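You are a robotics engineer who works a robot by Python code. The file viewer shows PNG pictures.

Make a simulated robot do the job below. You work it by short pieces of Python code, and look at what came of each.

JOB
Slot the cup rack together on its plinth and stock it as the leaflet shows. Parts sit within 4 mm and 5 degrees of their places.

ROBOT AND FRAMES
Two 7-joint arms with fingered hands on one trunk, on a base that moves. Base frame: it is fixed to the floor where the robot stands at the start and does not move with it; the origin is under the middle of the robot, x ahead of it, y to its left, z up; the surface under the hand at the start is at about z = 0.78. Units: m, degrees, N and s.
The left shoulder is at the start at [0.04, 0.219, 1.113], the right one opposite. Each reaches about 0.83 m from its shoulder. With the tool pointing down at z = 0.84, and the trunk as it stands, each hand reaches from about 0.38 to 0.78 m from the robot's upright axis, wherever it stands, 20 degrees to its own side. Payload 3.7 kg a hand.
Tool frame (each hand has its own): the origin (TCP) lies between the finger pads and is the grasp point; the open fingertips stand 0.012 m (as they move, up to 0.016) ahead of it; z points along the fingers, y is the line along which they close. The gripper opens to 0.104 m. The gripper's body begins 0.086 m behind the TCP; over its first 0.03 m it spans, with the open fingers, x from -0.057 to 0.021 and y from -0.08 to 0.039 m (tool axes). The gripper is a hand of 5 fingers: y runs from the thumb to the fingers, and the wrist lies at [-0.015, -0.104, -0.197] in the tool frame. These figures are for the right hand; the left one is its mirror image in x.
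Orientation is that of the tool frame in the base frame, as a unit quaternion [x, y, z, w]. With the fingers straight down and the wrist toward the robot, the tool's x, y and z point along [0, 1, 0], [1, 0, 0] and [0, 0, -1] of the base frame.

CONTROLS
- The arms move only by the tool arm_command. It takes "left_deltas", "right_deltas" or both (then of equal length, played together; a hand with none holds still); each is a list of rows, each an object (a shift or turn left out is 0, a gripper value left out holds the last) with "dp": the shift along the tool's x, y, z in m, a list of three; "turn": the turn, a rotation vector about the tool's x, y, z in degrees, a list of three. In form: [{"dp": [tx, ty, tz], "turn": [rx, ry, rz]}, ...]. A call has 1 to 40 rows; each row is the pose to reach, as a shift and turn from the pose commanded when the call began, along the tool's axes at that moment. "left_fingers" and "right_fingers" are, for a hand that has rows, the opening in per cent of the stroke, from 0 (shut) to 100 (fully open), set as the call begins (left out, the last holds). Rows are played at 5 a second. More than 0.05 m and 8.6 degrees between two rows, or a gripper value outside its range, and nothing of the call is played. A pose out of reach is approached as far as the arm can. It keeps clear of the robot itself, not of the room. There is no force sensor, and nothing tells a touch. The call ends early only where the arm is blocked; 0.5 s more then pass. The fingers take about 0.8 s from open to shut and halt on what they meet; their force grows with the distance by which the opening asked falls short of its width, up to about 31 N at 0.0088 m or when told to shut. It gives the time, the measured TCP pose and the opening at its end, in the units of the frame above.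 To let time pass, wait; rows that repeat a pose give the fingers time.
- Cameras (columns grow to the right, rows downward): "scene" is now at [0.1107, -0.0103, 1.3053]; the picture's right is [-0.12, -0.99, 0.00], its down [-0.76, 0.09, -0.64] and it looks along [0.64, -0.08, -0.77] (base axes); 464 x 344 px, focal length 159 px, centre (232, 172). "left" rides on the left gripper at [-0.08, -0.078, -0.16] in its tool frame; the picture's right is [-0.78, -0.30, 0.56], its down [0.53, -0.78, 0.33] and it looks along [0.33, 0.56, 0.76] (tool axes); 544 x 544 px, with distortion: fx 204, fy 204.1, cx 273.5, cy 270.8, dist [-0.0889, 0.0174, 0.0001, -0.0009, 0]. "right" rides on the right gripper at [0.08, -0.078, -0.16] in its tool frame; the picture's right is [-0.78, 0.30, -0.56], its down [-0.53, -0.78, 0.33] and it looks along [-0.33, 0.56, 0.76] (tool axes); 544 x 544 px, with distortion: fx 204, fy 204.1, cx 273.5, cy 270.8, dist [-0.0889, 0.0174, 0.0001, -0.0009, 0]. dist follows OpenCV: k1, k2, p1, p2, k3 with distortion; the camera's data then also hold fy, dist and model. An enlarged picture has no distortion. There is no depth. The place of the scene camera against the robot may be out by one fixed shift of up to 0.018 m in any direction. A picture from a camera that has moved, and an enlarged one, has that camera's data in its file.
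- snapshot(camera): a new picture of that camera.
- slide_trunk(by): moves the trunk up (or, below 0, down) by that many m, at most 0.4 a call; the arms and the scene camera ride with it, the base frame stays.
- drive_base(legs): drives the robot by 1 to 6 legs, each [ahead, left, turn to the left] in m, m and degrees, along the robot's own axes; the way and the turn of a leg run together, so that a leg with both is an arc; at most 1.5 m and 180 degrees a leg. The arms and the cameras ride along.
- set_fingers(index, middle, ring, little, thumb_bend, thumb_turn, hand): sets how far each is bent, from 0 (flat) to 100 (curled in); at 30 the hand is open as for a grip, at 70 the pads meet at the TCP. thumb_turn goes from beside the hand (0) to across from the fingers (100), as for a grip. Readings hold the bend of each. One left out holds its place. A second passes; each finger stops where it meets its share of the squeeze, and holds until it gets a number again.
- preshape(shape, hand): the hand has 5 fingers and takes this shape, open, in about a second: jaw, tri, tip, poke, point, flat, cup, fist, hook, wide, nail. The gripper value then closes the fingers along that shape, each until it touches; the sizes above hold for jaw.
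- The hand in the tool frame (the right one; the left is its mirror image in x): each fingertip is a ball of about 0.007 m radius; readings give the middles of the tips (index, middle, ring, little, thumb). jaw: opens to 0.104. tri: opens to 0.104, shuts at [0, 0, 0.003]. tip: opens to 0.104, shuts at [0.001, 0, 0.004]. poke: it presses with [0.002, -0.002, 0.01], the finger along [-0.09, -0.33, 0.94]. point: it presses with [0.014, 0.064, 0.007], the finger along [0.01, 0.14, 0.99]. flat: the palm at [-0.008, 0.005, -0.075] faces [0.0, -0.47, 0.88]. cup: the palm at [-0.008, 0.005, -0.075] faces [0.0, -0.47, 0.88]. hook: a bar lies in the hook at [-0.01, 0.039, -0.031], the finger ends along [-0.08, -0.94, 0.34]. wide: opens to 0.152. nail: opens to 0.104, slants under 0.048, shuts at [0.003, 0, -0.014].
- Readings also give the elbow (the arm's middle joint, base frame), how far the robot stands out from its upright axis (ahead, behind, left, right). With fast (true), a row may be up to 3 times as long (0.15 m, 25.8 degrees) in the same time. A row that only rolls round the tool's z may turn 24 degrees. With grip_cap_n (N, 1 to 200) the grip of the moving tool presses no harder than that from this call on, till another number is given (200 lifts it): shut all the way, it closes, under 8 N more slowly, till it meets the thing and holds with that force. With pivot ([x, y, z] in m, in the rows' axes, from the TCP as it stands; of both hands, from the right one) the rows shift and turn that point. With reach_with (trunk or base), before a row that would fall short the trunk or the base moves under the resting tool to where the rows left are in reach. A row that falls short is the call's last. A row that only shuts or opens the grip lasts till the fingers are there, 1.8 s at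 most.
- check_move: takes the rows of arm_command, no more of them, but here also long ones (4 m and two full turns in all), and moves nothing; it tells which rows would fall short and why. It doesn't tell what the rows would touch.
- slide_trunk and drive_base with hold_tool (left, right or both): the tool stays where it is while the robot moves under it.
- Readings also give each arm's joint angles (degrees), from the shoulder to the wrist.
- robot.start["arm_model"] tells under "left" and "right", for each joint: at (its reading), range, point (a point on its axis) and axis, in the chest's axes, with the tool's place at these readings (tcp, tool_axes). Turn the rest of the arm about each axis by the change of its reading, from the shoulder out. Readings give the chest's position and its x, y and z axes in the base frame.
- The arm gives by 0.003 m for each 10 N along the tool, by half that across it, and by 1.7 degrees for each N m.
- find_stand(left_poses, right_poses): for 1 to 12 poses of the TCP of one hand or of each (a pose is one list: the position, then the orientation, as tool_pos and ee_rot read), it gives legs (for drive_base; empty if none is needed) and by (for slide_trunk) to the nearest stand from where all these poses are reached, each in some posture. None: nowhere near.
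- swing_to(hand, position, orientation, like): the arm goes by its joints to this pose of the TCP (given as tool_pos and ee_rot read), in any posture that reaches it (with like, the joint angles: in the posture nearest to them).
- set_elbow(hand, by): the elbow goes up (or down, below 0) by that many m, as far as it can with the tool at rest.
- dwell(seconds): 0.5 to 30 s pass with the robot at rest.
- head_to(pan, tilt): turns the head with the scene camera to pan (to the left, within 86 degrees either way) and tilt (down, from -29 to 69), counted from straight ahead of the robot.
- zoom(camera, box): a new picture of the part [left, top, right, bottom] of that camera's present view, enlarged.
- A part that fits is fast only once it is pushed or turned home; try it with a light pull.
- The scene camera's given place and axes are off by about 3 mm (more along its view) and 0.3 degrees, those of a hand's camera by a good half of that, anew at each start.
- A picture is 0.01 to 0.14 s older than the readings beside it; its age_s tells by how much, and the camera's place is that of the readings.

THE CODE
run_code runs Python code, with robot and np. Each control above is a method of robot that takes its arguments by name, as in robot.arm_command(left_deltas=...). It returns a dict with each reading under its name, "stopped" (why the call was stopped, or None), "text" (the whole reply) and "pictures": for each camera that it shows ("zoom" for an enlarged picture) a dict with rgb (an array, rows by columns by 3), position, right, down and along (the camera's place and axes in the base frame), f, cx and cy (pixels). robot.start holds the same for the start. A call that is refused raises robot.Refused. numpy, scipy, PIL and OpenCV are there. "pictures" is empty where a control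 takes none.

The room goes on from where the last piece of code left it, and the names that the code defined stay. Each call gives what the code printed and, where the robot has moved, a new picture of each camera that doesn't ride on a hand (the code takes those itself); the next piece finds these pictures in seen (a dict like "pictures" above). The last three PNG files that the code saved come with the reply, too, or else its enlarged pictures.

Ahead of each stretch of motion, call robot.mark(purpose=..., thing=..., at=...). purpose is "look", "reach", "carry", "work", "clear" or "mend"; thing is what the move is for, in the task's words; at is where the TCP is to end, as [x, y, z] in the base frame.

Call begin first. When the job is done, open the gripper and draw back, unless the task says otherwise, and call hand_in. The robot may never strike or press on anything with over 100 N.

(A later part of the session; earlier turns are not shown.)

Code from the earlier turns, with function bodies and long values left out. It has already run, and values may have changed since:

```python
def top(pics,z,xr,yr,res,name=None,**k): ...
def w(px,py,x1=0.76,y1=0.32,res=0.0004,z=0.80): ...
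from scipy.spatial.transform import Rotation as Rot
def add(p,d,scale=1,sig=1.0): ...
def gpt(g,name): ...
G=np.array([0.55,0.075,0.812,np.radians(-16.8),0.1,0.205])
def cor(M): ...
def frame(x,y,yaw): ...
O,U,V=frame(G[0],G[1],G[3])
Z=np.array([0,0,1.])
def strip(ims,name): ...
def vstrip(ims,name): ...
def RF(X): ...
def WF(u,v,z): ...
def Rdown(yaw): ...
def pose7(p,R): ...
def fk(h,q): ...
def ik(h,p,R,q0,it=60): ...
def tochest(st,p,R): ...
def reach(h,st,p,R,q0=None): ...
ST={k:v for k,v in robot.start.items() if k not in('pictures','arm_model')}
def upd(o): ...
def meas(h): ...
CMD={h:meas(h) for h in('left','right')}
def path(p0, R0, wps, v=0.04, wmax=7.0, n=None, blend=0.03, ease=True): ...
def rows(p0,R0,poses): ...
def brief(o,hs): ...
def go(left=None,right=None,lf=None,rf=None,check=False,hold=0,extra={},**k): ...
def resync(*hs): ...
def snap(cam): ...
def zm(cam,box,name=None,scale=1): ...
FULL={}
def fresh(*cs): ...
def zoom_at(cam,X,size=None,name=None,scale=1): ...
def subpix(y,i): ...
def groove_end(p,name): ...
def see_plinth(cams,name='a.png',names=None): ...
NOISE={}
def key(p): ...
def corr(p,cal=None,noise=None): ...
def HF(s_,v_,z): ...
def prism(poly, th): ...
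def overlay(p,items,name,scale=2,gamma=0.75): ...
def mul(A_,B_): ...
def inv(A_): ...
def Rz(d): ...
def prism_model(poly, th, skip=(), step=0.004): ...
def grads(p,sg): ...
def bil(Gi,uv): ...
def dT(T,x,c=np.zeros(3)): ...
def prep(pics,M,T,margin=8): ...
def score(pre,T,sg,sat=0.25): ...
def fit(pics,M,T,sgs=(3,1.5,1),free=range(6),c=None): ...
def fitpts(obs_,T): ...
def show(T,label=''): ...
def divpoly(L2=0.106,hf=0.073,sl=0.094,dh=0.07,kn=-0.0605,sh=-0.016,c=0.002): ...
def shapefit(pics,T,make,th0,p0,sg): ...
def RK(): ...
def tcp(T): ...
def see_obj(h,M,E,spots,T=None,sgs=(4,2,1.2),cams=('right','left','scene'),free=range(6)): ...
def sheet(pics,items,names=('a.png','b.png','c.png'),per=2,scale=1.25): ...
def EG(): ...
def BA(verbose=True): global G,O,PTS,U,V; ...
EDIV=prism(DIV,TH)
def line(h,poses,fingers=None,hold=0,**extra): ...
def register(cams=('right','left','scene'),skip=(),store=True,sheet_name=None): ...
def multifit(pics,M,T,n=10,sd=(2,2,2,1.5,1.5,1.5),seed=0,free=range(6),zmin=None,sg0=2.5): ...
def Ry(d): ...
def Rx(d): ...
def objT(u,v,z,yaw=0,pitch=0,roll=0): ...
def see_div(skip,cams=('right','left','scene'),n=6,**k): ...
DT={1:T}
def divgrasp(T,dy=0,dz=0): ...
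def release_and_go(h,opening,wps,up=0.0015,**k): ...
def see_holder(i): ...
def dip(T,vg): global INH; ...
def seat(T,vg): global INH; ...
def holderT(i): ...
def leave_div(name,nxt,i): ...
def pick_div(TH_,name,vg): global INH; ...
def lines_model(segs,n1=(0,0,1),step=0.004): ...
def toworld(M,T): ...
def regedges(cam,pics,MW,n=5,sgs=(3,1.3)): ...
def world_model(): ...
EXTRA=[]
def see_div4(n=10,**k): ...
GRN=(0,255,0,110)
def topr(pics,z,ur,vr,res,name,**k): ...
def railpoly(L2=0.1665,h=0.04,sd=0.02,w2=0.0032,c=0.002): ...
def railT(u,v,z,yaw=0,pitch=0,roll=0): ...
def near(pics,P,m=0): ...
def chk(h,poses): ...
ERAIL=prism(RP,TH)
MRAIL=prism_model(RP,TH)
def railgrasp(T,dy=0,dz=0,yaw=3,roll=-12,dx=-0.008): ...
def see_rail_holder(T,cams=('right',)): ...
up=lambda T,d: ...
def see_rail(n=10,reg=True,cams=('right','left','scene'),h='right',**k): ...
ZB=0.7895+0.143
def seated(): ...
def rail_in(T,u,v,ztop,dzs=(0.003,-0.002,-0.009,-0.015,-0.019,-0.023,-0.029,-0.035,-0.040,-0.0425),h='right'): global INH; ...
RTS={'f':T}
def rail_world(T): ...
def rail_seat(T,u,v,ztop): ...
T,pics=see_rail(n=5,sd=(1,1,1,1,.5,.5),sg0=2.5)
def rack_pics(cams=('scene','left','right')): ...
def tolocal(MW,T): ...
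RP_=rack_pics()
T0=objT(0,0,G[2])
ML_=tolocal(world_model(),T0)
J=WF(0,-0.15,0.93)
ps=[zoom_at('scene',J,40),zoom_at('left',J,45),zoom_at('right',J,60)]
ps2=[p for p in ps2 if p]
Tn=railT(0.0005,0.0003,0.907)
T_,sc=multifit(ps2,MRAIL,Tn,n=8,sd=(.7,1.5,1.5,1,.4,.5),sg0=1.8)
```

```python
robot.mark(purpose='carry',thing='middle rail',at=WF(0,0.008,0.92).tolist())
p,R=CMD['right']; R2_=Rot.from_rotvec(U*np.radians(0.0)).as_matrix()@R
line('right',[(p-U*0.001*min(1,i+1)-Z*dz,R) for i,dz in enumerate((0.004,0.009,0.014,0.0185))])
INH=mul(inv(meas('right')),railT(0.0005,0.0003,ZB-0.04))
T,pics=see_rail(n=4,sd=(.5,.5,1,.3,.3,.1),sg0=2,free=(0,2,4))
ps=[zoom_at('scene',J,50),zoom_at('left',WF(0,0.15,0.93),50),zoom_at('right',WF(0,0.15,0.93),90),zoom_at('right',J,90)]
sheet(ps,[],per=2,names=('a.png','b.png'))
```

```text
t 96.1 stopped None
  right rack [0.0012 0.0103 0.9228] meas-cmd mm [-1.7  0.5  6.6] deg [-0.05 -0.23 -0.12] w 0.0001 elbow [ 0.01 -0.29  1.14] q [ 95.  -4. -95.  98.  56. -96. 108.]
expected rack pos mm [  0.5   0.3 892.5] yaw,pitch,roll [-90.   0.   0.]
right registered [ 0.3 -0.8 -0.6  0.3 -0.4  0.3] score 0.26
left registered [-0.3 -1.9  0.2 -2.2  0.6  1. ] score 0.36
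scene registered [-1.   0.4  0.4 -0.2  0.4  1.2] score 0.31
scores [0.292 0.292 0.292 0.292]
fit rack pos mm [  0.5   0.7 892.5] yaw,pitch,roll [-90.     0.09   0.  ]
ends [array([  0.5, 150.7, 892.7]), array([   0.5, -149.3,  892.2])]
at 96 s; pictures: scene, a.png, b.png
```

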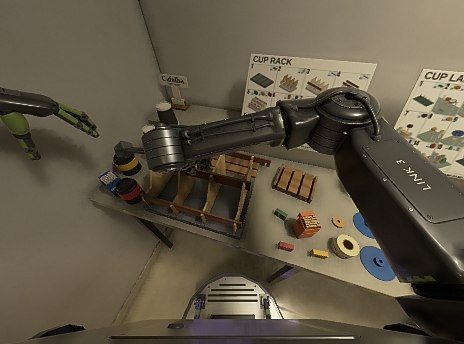

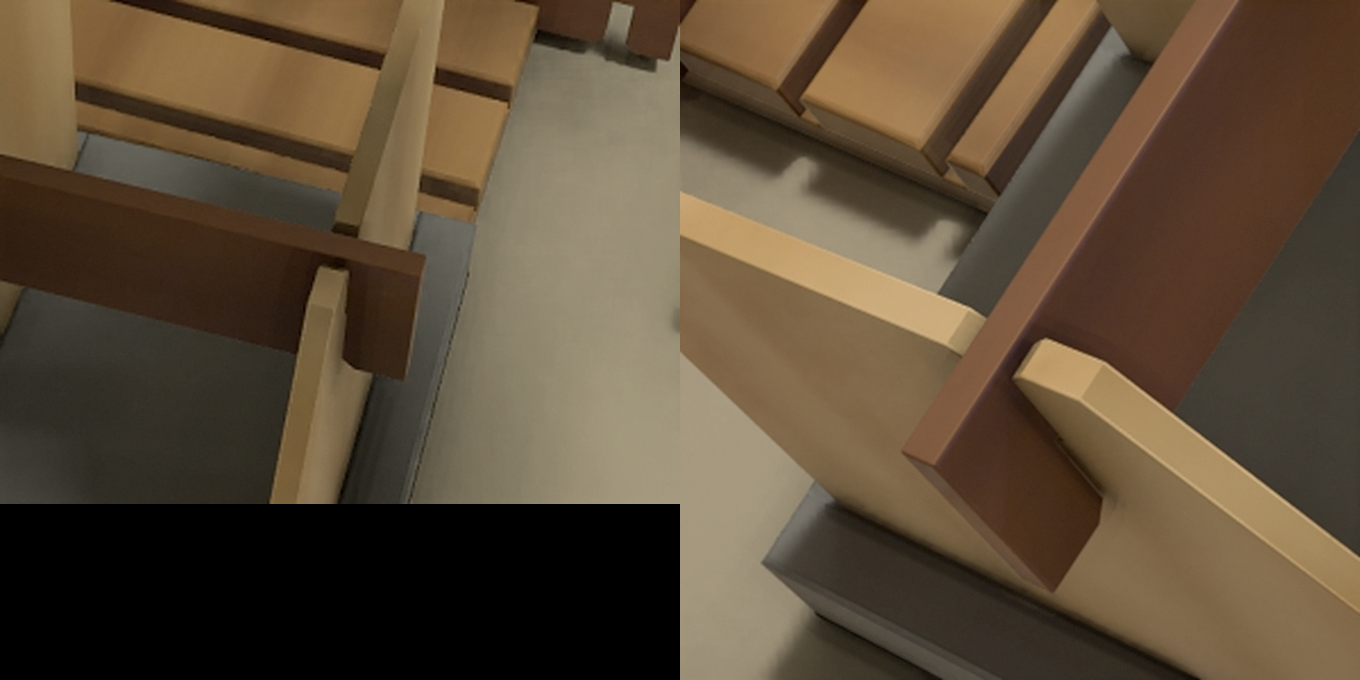

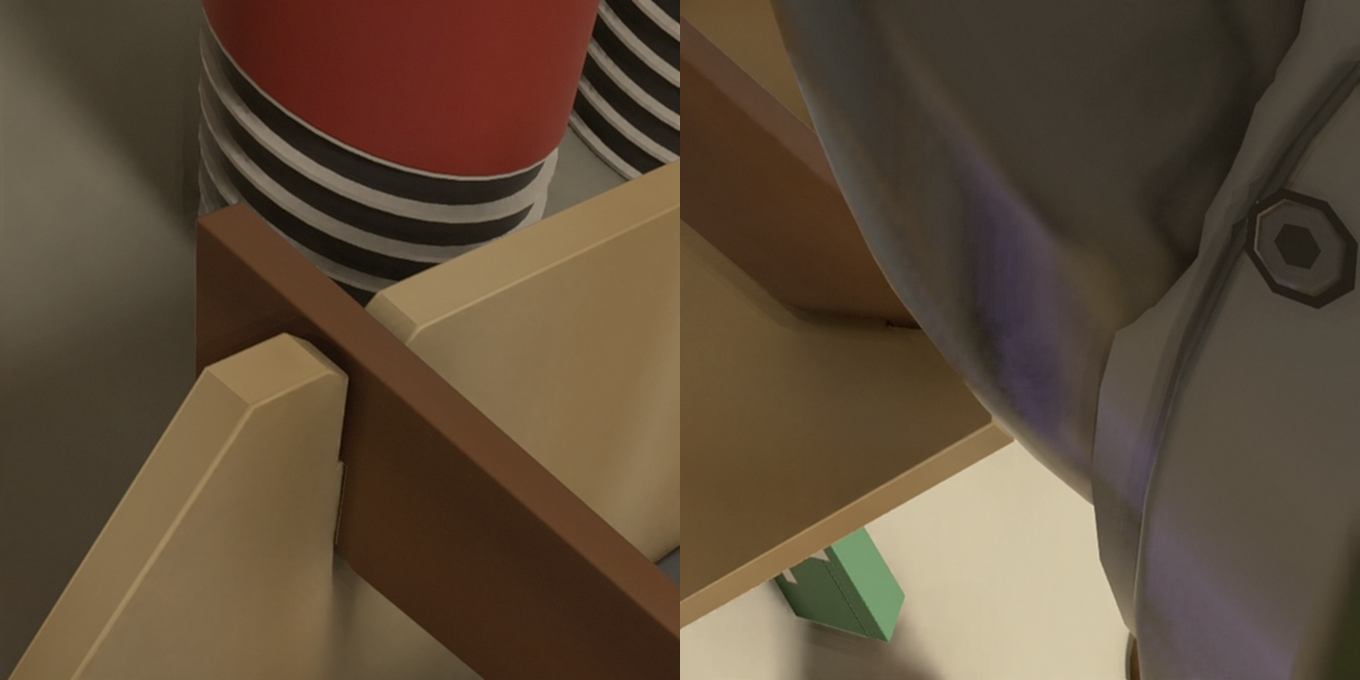

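```python
RTS['m']=railT(0.0005,0.0005,ZB-0.04); EXTRA.append(rail_world(RTS['m']))
T_=railT(0.22,-0.055,0.7888,-3)
ps=[p for c in('scene','left','right') for p in (zoom_at(c,T_[0]+T_[1]@np.array([x,0,0.03]),77 if c=='scene' else 100) for x in(-0.14,0,0.14)) if p]
RT3,sc=multifit(ps,MRAIL,T_,n=16,zmin=0.80,sd=(3,4,0,0,0,3),free=(0,1,5),sg0=4); show(RT3)
sheet(ps[2:5],[(ERAIL,RT3,GRN)],per=3,scale=0.85,names=('c.png',))
```

```text
scores [0.284 0.283 0.283 0.255 0.255 0.255 0.255 0.255 0.255 0.255 0.245 0.245
 0.243 0.24  0.168 0.134]
 rack pos mm [215.5 -46.6 788.8] yaw,pitch,roll [-92.38   0.     0.  ]
at 96 s; pictures: c.png
```

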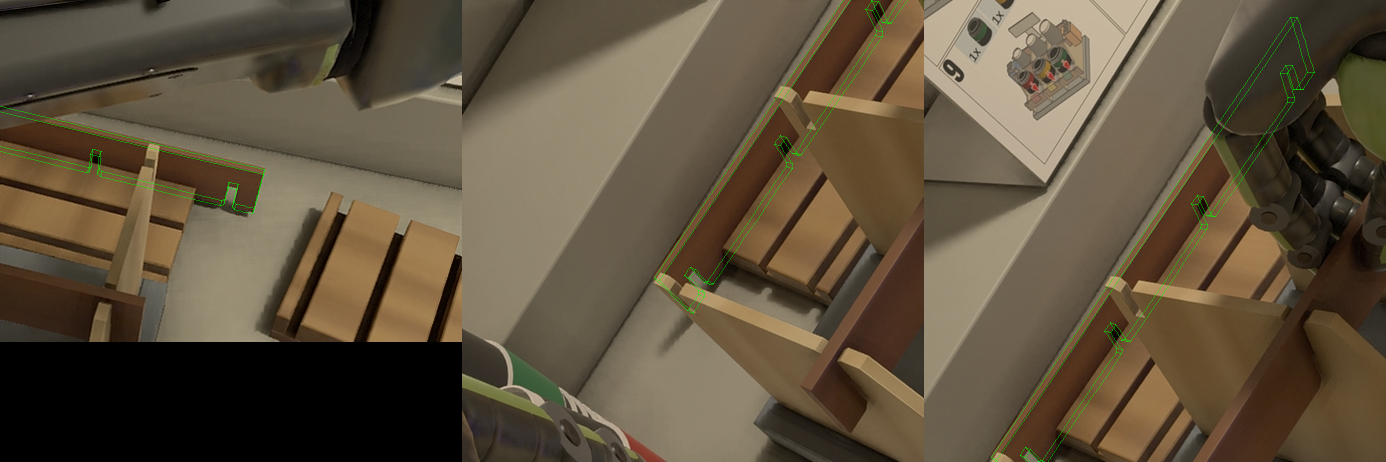

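```python
p,R=CMD['right']
robot.mark(purpose='clear',thing='middle rail',at=(p+Z*0.04).tolist())
line('right',[(p+Z*0.006,R),(p+Z*0.006,R),(p+Z*0.018,R),(p+Z*0.042,R)],fingers=22)
robot.mark(purpose='reach',thing='back rail',at=railgrasp(RT3)[0].tolist())
go(right=[(p+Z*0.055+U*0.04,R),railgrasp(RT3,-0.02,0.145,10,0),railgrasp(RT3,-0.001,0.045,10,0)],rf=16,v=0.04,blend=0.035)
RT3=see_rail_holder(RT3); show(RT3)
it=[(EDIV,up(DT[3],0.045),(0,255,0,200)),(EDIV,up(DT[2],0.045),(0,255,255,200))]
overlay(FULL['right'],it,'b.png',1.6);
```

```text
t 97.3 stopped None
  right rack [0.0015 0.0103 0.9579] meas-cmd mm [-1.5  0.4 -0.3] deg [ 0.05  0.17 -0.03] w 0.0228 elbow [ 0.01 -0.3   1.16] q [ 98.  -4. -91.  98.  59. -99. 105.]
t 100.0 stopped None
  right rack [ 0.216  -0.0377  0.8637] meas-cmd mm [ 1.1  0.9 -0.1] deg [ 0.07 -0.09 -0.06] w 0.018 elbow [ 0.03 -0.35  1.1 ] q [ 88.   6. -96.  67.  54. -73.  78.]
scores [0.36  0.36  0.359 0.317 0.315 0.131]
shift mm [-0.3657  1.9817  0.0325] [-0.1165  0.      0.    ]
tcp in rail frame [-0.0086 -0.0019  0.0749]
 rack pos mm [217.5 -46.4 788.8] yaw,pitch,roll [-92.49   0.     0.  ]
at 100 s; pictures: scene, a.png, b.png
```

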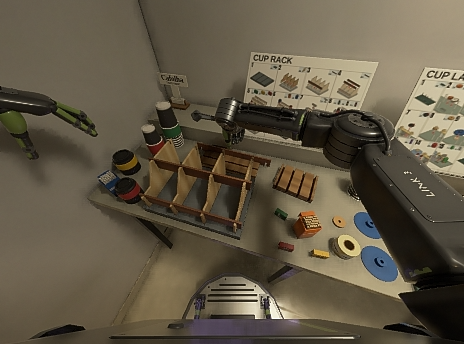

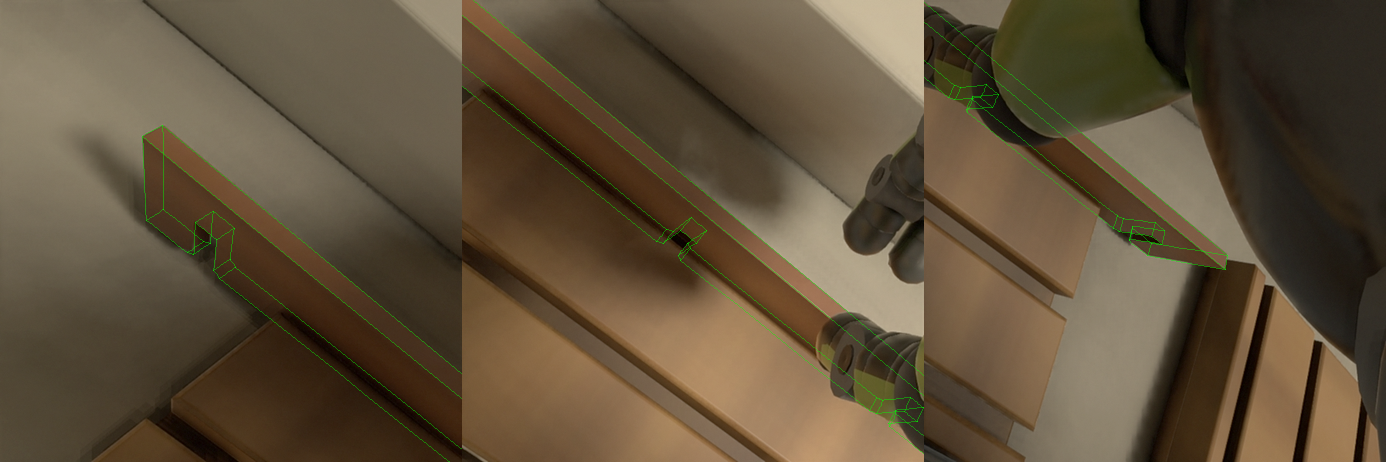

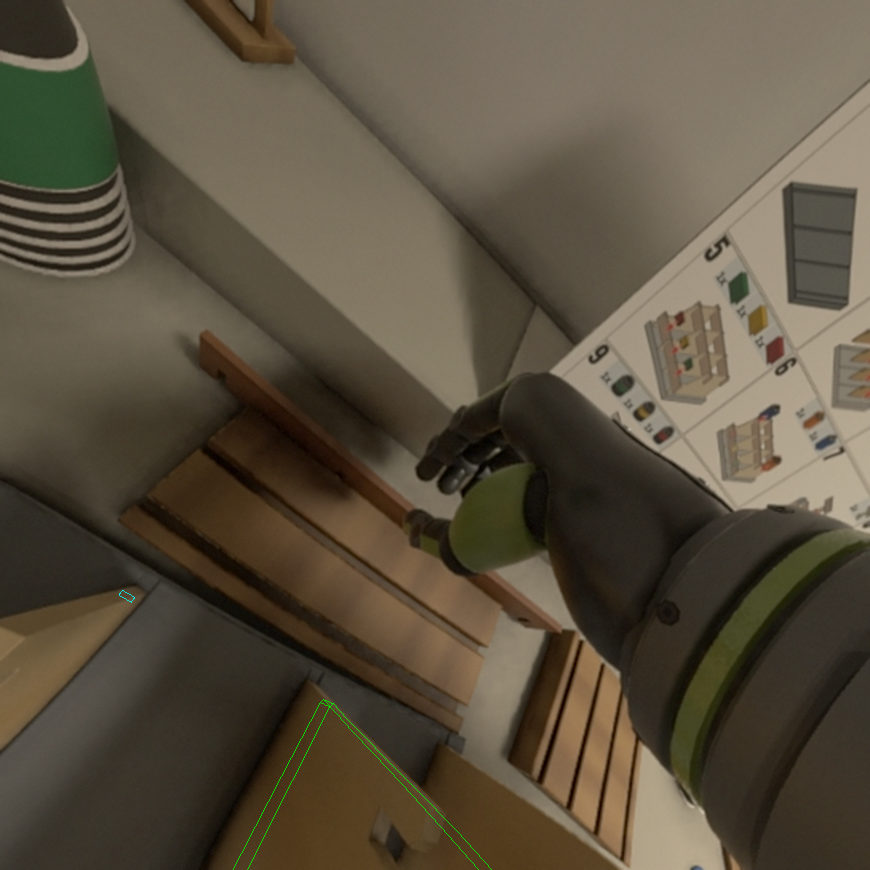

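```python
resync('right')
go(right=[railgrasp(RT3,-0.001,0.022,10,0),railgrasp(RT3,-0.001,0,10,0)],v=0.016,blend=0.005)
c=railgrasp(RT3,0,0,10,0); line('right',[c],fingers=0,hold=2)
robot.mark(purpose='carry',thing='back rail',at=WF(0.094,0.008,0.92).tolist())
ps=[railgrasp(RT3,0,dz,yw,rl) for dz,yw,rl in((0.008,11,0),(0.024,12,1),(0.055,13,2),(0.09,14,3),(0.125,14,3))]
INH=mul(inv(railgrasp(RT3,0,0,14,3)),RT3)
ps+=path(*ps[-1],[tcp(railT(0.19,-0.035,0.955,-1)),tcp(railT(0.11,0,0.958)),tcp(railT(0.0945,0.0005,ZB+0.011))],v=0.035,blend=0.02)
line('right',ps); print(ST['right_fingertips'])
REGSPOTS=[(WF(-0.05,0.1,0.87),140),(WF(-0.05,-0.1,0.87),140),(WF(0.03,0.1,0.92),120),(WF(0.03,-0.1,0.92),120)]
T,pics=see_rail(n=16,sd=(2,3,3,3,2,3),sg0=4)
sheet(pics,[(ERAIL,T,GRN)]+seated(),per=3,scale=0.85)
```

```text
t 101.7 stopped None
  right rack [ 0.2155 -0.0388  0.8194] meas-cmd mm [-1.4 -0.5  0.6] deg [ 0.07 -0.09  0.06] w 0.018 elbow [ 0.03 -0.35  1.07] q [  84.    5. -100.   65.   52.  -68.   81.]
t 102.8 stopped None
  right rack [ 0.2159 -0.0378  0.819 ] meas-cmd mm [-2.   0.5  0.2] deg [ 0.07 -0.09  0.06] w 0.0039 elbow [ 0.03 -0.35  1.08] q [ 84.   5. -99.  65.  52. -68.  80.]
t 105.5 stopped None
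  right rack [0.0929 0.0108 0.9753] meas-cmd mm [-1.6  2.3  1.8] deg [-0.16  0.17 -0.11] w 0.0014 elbow [ 0.02 -0.32  1.17] q [100.   2. -91.  86.  60. -88.  88.]
[[0.0057, 0.0108, 0.0038], [-0.0112, 0.0045, 0.0026], [-0.0273, 0.0008, 0.0001], [-0.042, 0.0055, -0.0117], [0.002, -0.0069, 0.001]]
expected rack pos mm [ 92.8   2.7 945.3] yaw,pitch,roll [-90.11  -0.2   -0.11]
right registered [-1.4 -1.6 -0.2  0.6 -0.6  0.8] score 0.32
left registered [-0.6 -0.9 -0.1 -1.3 -0.5  0.1] score 0.41
scene registered [-1.5  1.2  1.1  0.1  0.6  0.5] score 0.39
scores [0.502 0.502 0.502 0.502 0.502 0.502 0.502 0.502 0.502 0.502 0.502 0.502
 0.502 0.502 0.502 0.502]
fit rack pos mm [ 91.4   2.8 944.8] yaw,pitch,roll [-93.52  -0.67  -2.96]
ends [array([100.6, 152.5, 943.1]), array([  82.2, -146.9,  946.6])]
at 106 s; pictures: scene, a.png, b.png, c.png
```

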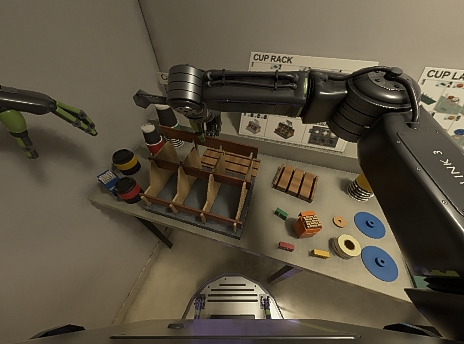

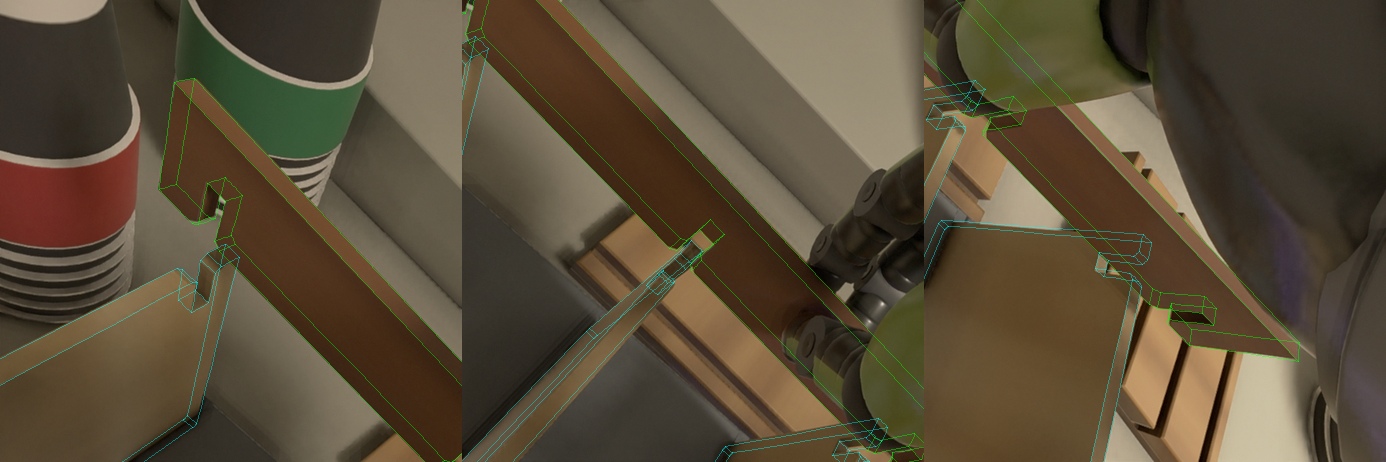

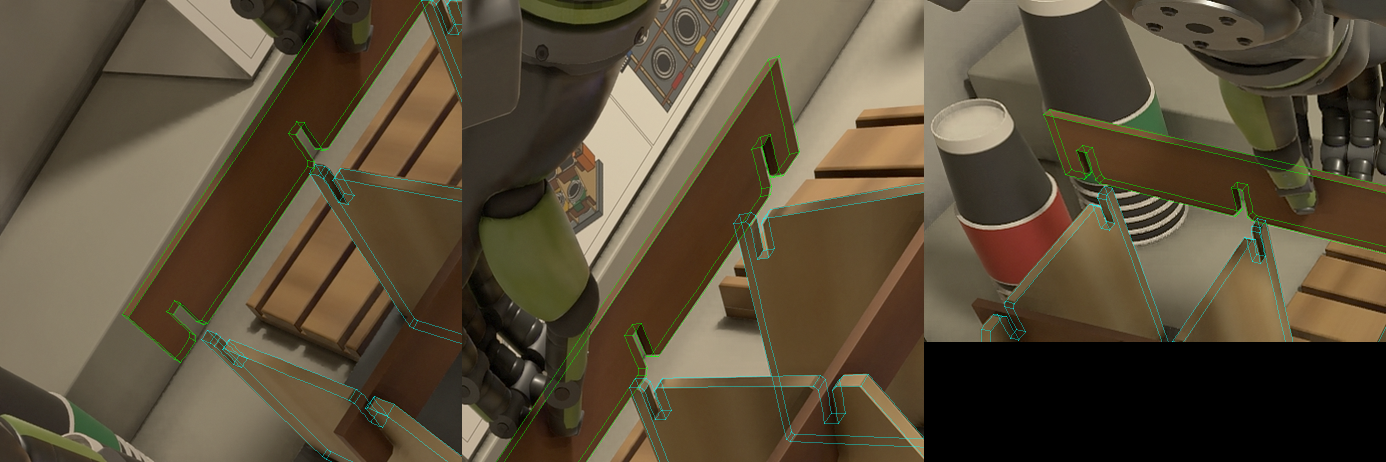

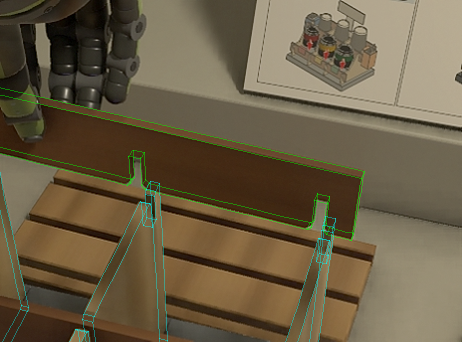

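```python
rail_in(T,0.0945,0.0005,ZB,dzs=(0.009,0.005,0.003))
T,pics=see_rail(n=5,sd=(1,1,1,1,.5,.5),sg0=2.5)
E=[RF(T[0]+T[1]@[e*0.15,0,0]) for e in(-1,1)]
if max(abs(e[0]-0.0945) for e in E)<0.004 and abs(RF(T[0])[1])<0.003:
    rail_in(T,0.0945,0.0005,ZB,dzs=(0.001,-0.004,-0.010,-0.015,-0.019,-0.023,-0.029,-0.035,-0.040,-0.0435))
    T,pics=see_rail(n=5,sd=(1,1,1,1,.5,.5),sg0=2.5)
J=WF(0.094,-0.15,0.93); J2=WF(0.094,0.15,0.93)
ps=[zoom_at('scene',J,50),zoom_at('left',J2,50),zoom_at('right',J2,90),zoom_at('left',J,50)]
sheet(ps,[],per=2,names=('a.png','b.png'))
```

```text
t 106.5 stopped None
  right rack [0.0948 0.0076 0.9641] meas-cmd mm [ 0.9 -0.6 -2. ] deg [0.21 0.2  0.36] w 0.0014 elbow [ 0.03 -0.34  1.16] q [ 99.   4. -93.  90.  56. -85.  88.]
expected rack pos mm [ 95.3   0.  933.5] yaw,pitch,roll [-89.64   0.14  -0.25]
right registered [-2.7 -0.6 -0.   1.4  0.1  0.6] score 0.33
left registered [ 0.2 -0.9 -0.7 -1.   0.  -0. ] score 0.40
scene registered [-0.8  1.   0.5 -0.3  0.3  0.5] score 0.39
scores [0.488 0.488 0.488 0.488 0.488]
fit rack pos mm [ 94.    0.1 934.4] yaw,pitch,roll [-89.21   0.28  -0.07]
ends [array([ 92. , 150.1, 935.1]), array([  96.1, -149.9,  933.7])]
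t 108.9 stopped None
  right rack [0.0942 0.0075 0.9272] meas-cmd mm [-1.1 -0.6  8.5] deg [-0.   -0.66  0.13] w 0.0016 elbow [ 0.02 -0.33  1.14] q [ 96.   3. -96.  90.  52. -83.  91.]
expected rack pos mm [ 93.7   0.  897.5] yaw,pitch,roll [-89.87   0.19   0.64]
right registered [-1.6 -2.1  1.6  3.3 -0.1  2.8] score 0.30
left registered [-4.9 -3.5 -0.3  0.  -1.7  1.5] score 0.38
scene registered [-1.  -2.8  2.1 -1.8  0.4  0.9] score 0.38
scores [0.132 0.132 0.118 0.116 0.115]
fit rack pos mm [ 96.3   0.3 898.8] yaw,pitch,roll [-90.07   2.76  -0.86]
ends [array([ 96.4, 150.1, 906. ]), array([  96.1, -149.5,  891.6])]
at 109 s; pictures: scene, a.png, b.png
```

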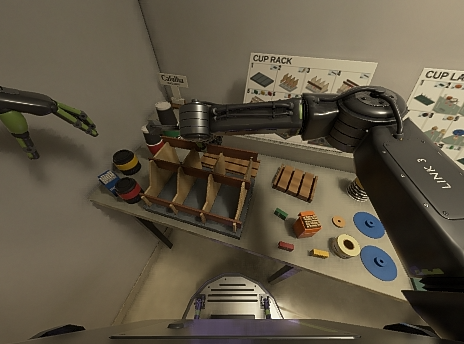

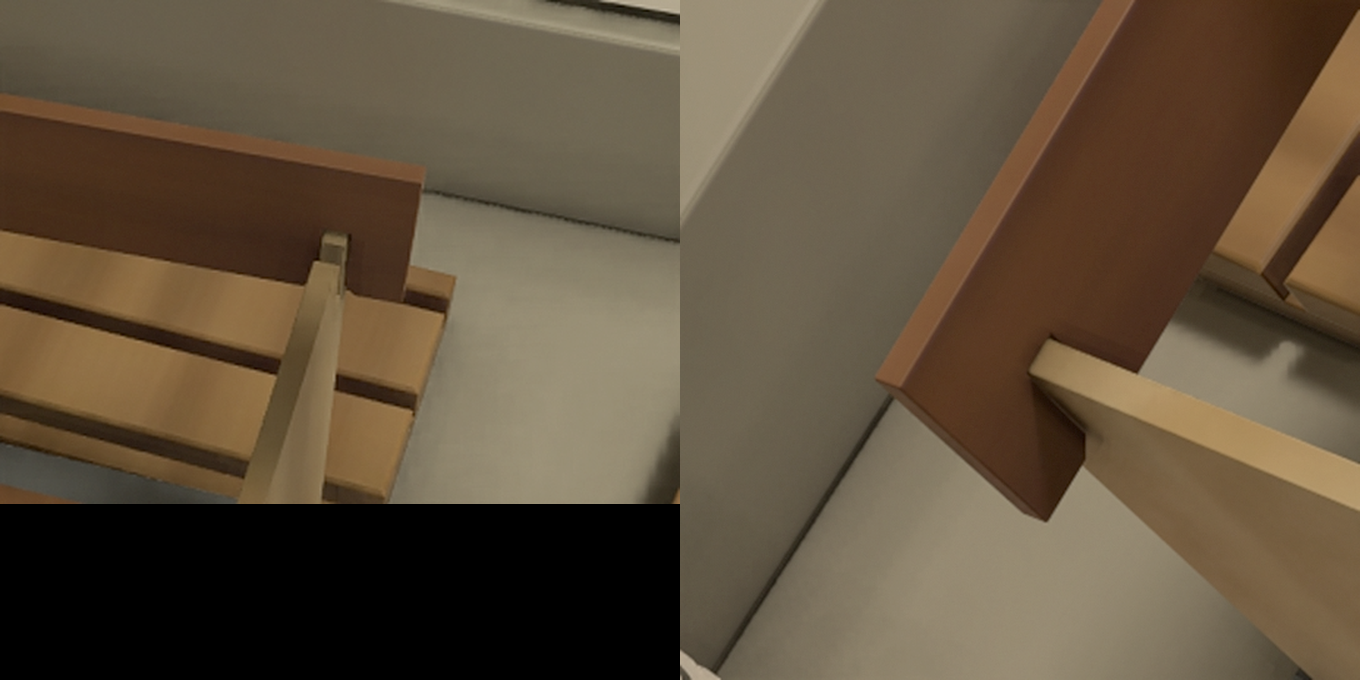

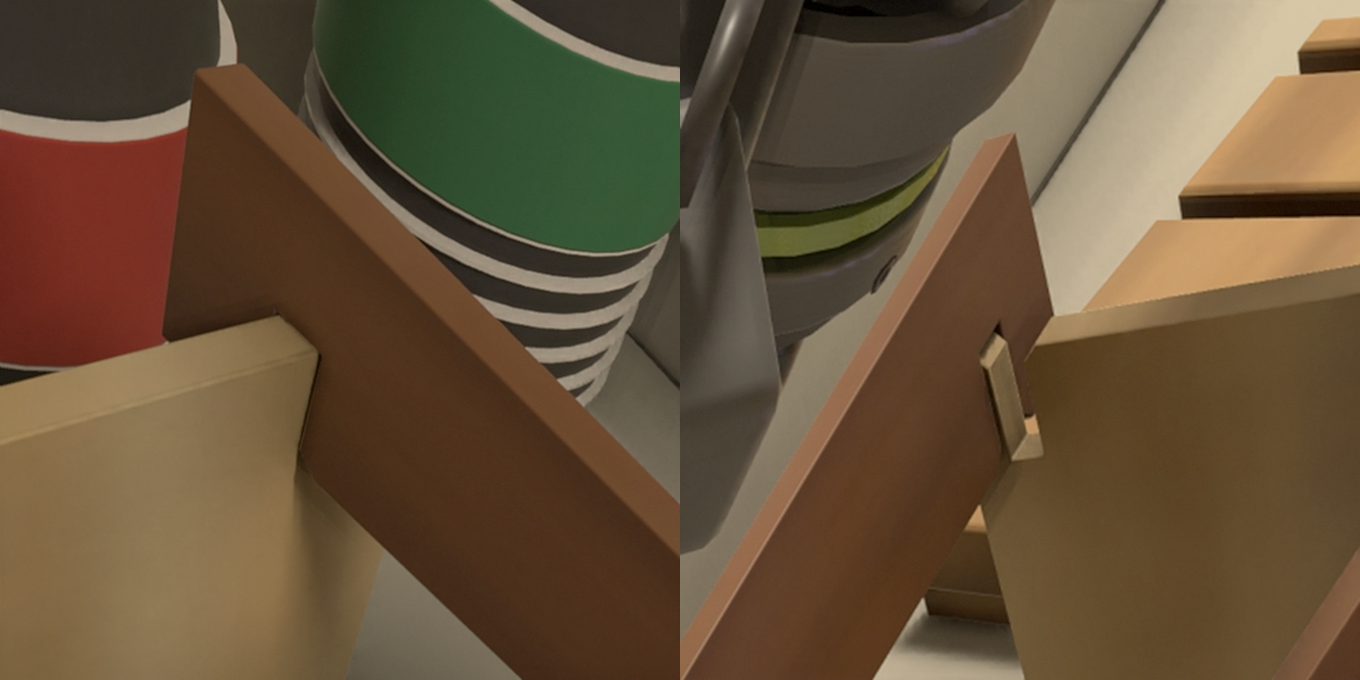

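```python
print(ST['right_fingertips'])
for cam in('right','left','scene'):
    ex=[p for p in (zoom_at(cam,X,sz if cam!='scene' else 77) for X,sz in REGSPOTS+[(WF(0.0,0.15,0.92),90),(WF(0.0,-0.15,0.92),90)]) if p]
    regedges(cam,ex,world_model(),n=5)
T,sc=multifit(pics,MRAIL,railT(0.0945,0,ZB-0.02,2.5),n=12,sd=(1,2,1,2,.3,1),sg0=3); show(T); print([np.round(RF(T[0]+T[1]@[e*0.15,0,0])*1000,1) for e in(-1,1)])
print('tcp in rail frame',mul(inv(T),meas('right'))[0],Rot.from_matrix(mul(inv(T),meas('right'))[1]@Rdown(90).T).as_euler('ZYX',degrees=True))
sheet(pics,[(ERAIL,T,GRN)]+seated(),per=3,scale=0.85)
```

```text
[[0.0064, 0.0094, 0.005], [-0.0112, 0.0045, 0.0026], [-0.0273, 0.002, -0.0003], [-0.042, 0.0055, -0.0117], [0.0072, -0.0047, 0.0009]]
right registered [-0.9 -0.7  0.1  1.6  1.4  0.8] score 0.32
left registered [-5.3 -3.4 -1.   0.5 -2.3  1.4] score 0.39
scene registered [-1.  -2.7  2.4 -1.9  0.6  0.8] score 0.38
scores [0.402 0.4   0.4   0.4   0.4   0.399 0.399 0.399 0.399 0.399 0.397 0.39 ]
 rack pos mm [ 95.5   1.1 913. ] yaw,pitch,roll [-87.65   0.15   0.11]
[array([ 89.3, 151. , 913.4]), array([ 101.6, -148.8,  912.7])]
tcp in rail frame [-0.0065 -0.0009  0.0141] [14.7642 -0.6184  6.1819]
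at 109 s; pictures: a.png, b.png, c.png
```

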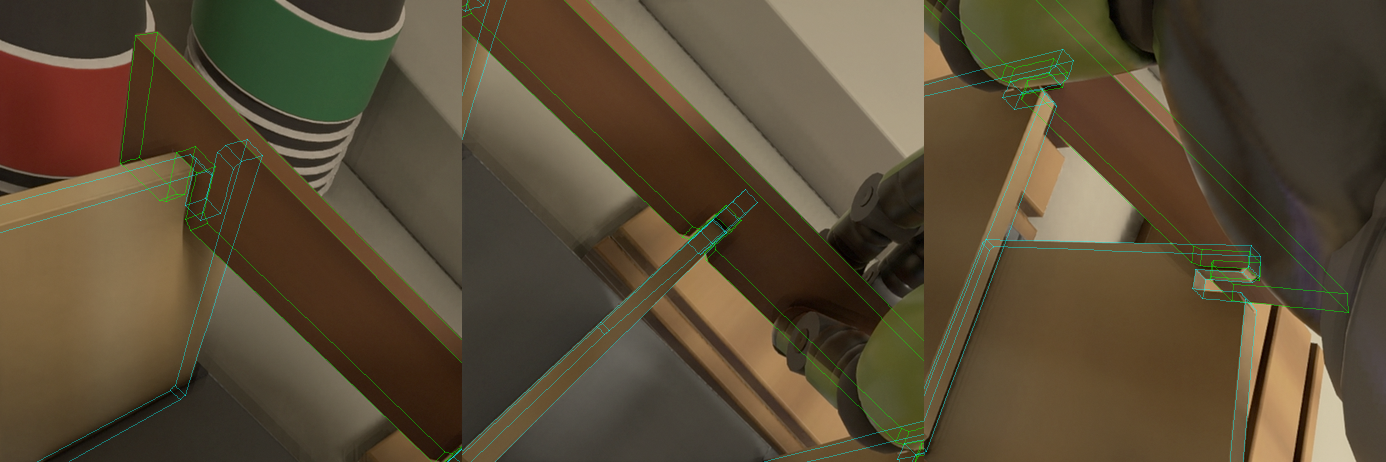

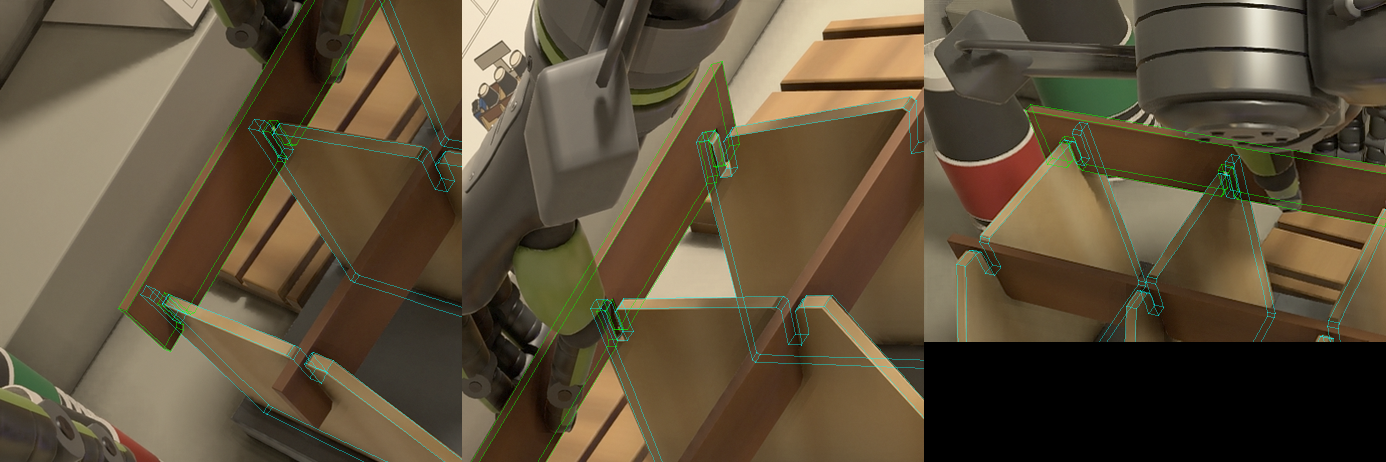

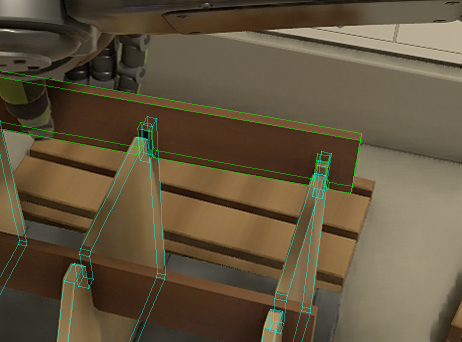

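```python
INH=mul(inv(meas('right')),T)
robot.mark(purpose='mend',thing='back rail',at=WF(0.094,0.008,0.93).tolist())
line('right',[tcp(railT(u,0.0008,z,yw)) for u,z,yw in((0.0955,0.911,2.35),(0.0955,0.9155,2.35),(0.095,0.9165,1.2),(0.0945,0.9165,0.0))],hold=1)
T,pics=see_rail(n=8,sd=(1,1.5,1.5,1,.5,1),sg0=2.5); print(ST['right_fingertips'])
ps=[zoom_at('scene',J,50),zoom_at('left',J2,50),zoom_at('right',J2,90),zoom_at('left',J,50)]
sheet(ps,[(ERAIL,T,GRN)]+seated(),per=2,names=('a.png','b.png'))
```

```text
t 110.4 stopped None
  right rack [0.0941 0.006  0.9316] meas-cmd mm [ 0.5 -1.3  1. ] deg [ 0.01 -0.07 -0.26] w 0.002 elbow [ 0.02 -0.33  1.14] q [ 96.   2. -96.  90.  52. -86.  93.]
expected rack pos mm [ 95.   -0.5 917.4] yaw,pitch,roll [-90.26   0.03   0.07]
right registered [-1.9 -2.9  0.8  2.6 -1.1  1.8] score 0.26
left registered [-3.  -1.6  0.   0.3 -1.1  0.9] score 0.39
scene registered [-1.5 -1.7  1.4 -0.8  0.2  0.7] score 0.39
scores [0.427 0.427 0.427 0.427 0.427 0.427 0.425 0.314]
fit rack pos mm [ 92.3   0.5 916.2] yaw,pitch,roll [-94.48  -1.08  -2.8 ]
ends [array([104.1, 150. , 913.4]), array([  80.6, -149. ,  919. ])]
[[0.0064, 0.0094, 0.005], [-0.0107, 0.0046, 0.003], [-0.0274, 0.0003, -0.0005], [-0.042, 0.0055, -0.0117], [0.0067, -0.0036, 0.0007]]
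at 110 s; pictures: scene, a.png, b.png
```

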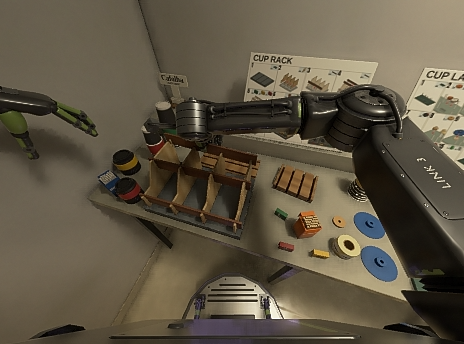

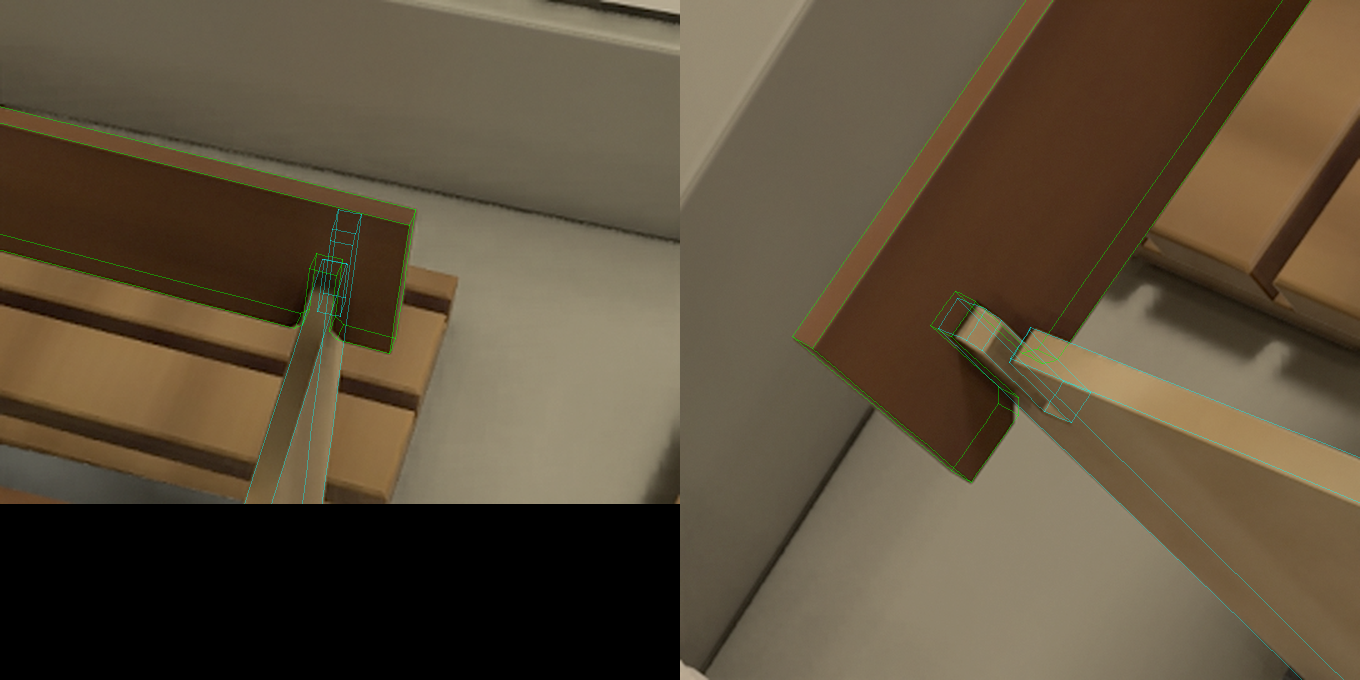

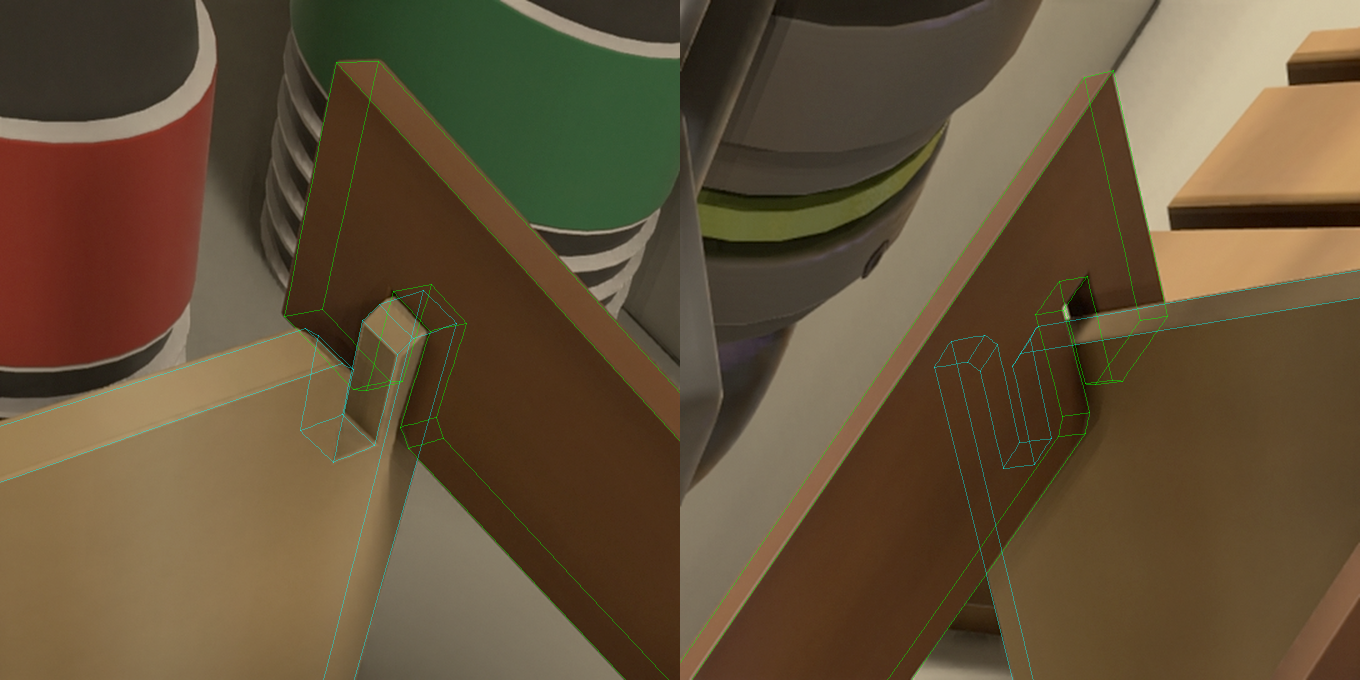

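```python
INH=mul(inv(meas('right')),T); resync('right')
line('right',[tcp(railT(u,0.0005,0.9168,yw,-1.0,rl)) for u,yw,rl in((0.093,-3.0,-2),(0.094,-1.4,-1),(0.0945,-0.3,0))],hold=1)
T,pics=see_rail(n=8,sd=(1,1.5,1.5,1,.5,1),sg0=2.5); print(ST['right_fingertips'])
def joints():
    ps=[zoom_at('scene',J,50),zoom_at('left',J2,50),zoom_at('right',J2,90),zoom_at('left',J,50)]
    sheet(ps[1:4:2],[(ERAIL,T,GRN)],per=2,names=('a.png',))
joints()
```

```text
t 111.3 stopped None
  right rack [0.0948 0.006  0.9317] meas-cmd mm [-0.3 -0.1 -0.5] deg [-0.02  0.19  0.12] w 0.0018 elbow [ 0.03 -0.34  1.14] q [ 96.   4. -97.  93.  50. -84.  91.]
expected rack pos mm [ 94.2   0.4 916.3] yaw,pitch,roll [-90.18  -1.08  -0.18]
right registered [-1.3  0.8  1.3  0.1  2.1 -1.3] score 0.28
left registered [-2.1 -1.3  0.7 -0.3 -0.5  1.2] score 0.39
scene registered [-1.5 -0.3  1.2 -0.3  0.3  0.7] score 0.40
scores [0.391 0.391 0.391 0.39  0.387 0.386 0.365 0.337]
fit rack pos mm [ 94.2   1.1 916.8] yaw,pitch,roll [-91.59  -0.64  -0.51]
ends [array([ 98.3, 151. , 915.1]), array([  90. , -148.9,  918.5])]
[[0.0062, 0.0102, 0.0048], [-0.0111, 0.0053, 0.003], [-0.0274, 0.0003, -0.0005], [-0.042, 0.0055, -0.0117], [0.006, -0.0049, 0.0005]]
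at 111 s; pictures: scene, a.png
```

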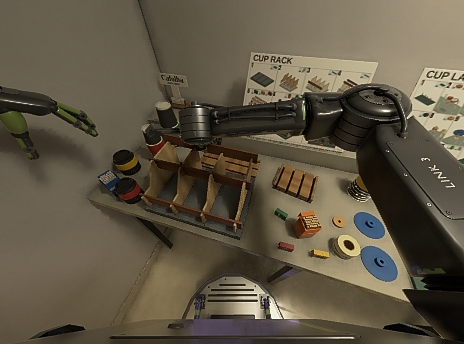

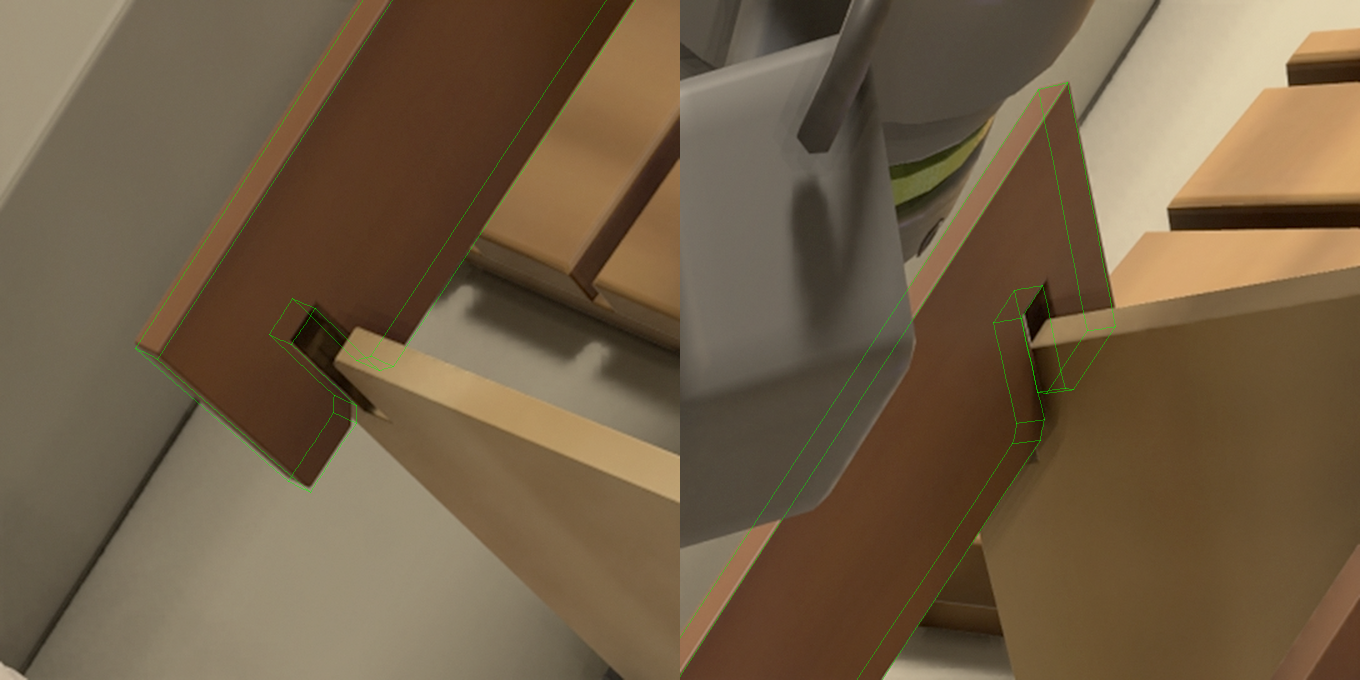

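```python
INH=mul(inv(meas('right')),T); resync('right')
line('right',[tcp(railT(0.0945,0.0006,z,yw,-0.6,0)) for z,yw in((0.9165,-0.7),(0.9155,0.0),(0.9145,0))])
T,pics=see_rail(n=8,sd=(1,1.5,1.5,1,.5,1),sg0=2.5); print(ST['right_fingertips'])
joints()
```

```text
t 112.1 stopped None
  right rack [0.0946 0.0047 0.9299] meas-cmd mm [-0.3 -0.8  0.5] deg [ 0.03 -0.3  -0.29] w 0.0018 elbow [ 0.03 -0.34  1.14] q [ 96.   4. -97.  94.  48. -83.  91.]
expected rack pos mm [ 94.3  -0.2 914.9] yaw,pitch,roll [-90.3   -0.48   0.28]
right registered [-1.5 -0.4  0.   2.4  0.6  1.6] score 0.29
left registered [-2.  -0.7  0.5 -0.2 -0.5  1.1] score 0.39
scene registered [-1.6  1.4  1.2  0.2  0.5  0. ] score 0.39
scores [0.392 0.391 0.391 0.391 0.391 0.391 0.391 0.39 ]
fit rack pos mm [ 94.6   0.9 914.9] yaw,pitch,roll [-90.18  -0.37   0.31]
ends [array([ 95.1, 150.9, 913.9]), array([  94.1, -149.1,  915.8])]
[[0.0062, 0.0102, 0.0048], [-0.0111, 0.0053, 0.003], [-0.0266, 0.0009, -0.001], [-0.042, 0.0055, -0.0117], [0.006, -0.0049, 0.0005]]
at 112 s; pictures: scene, a.png
```

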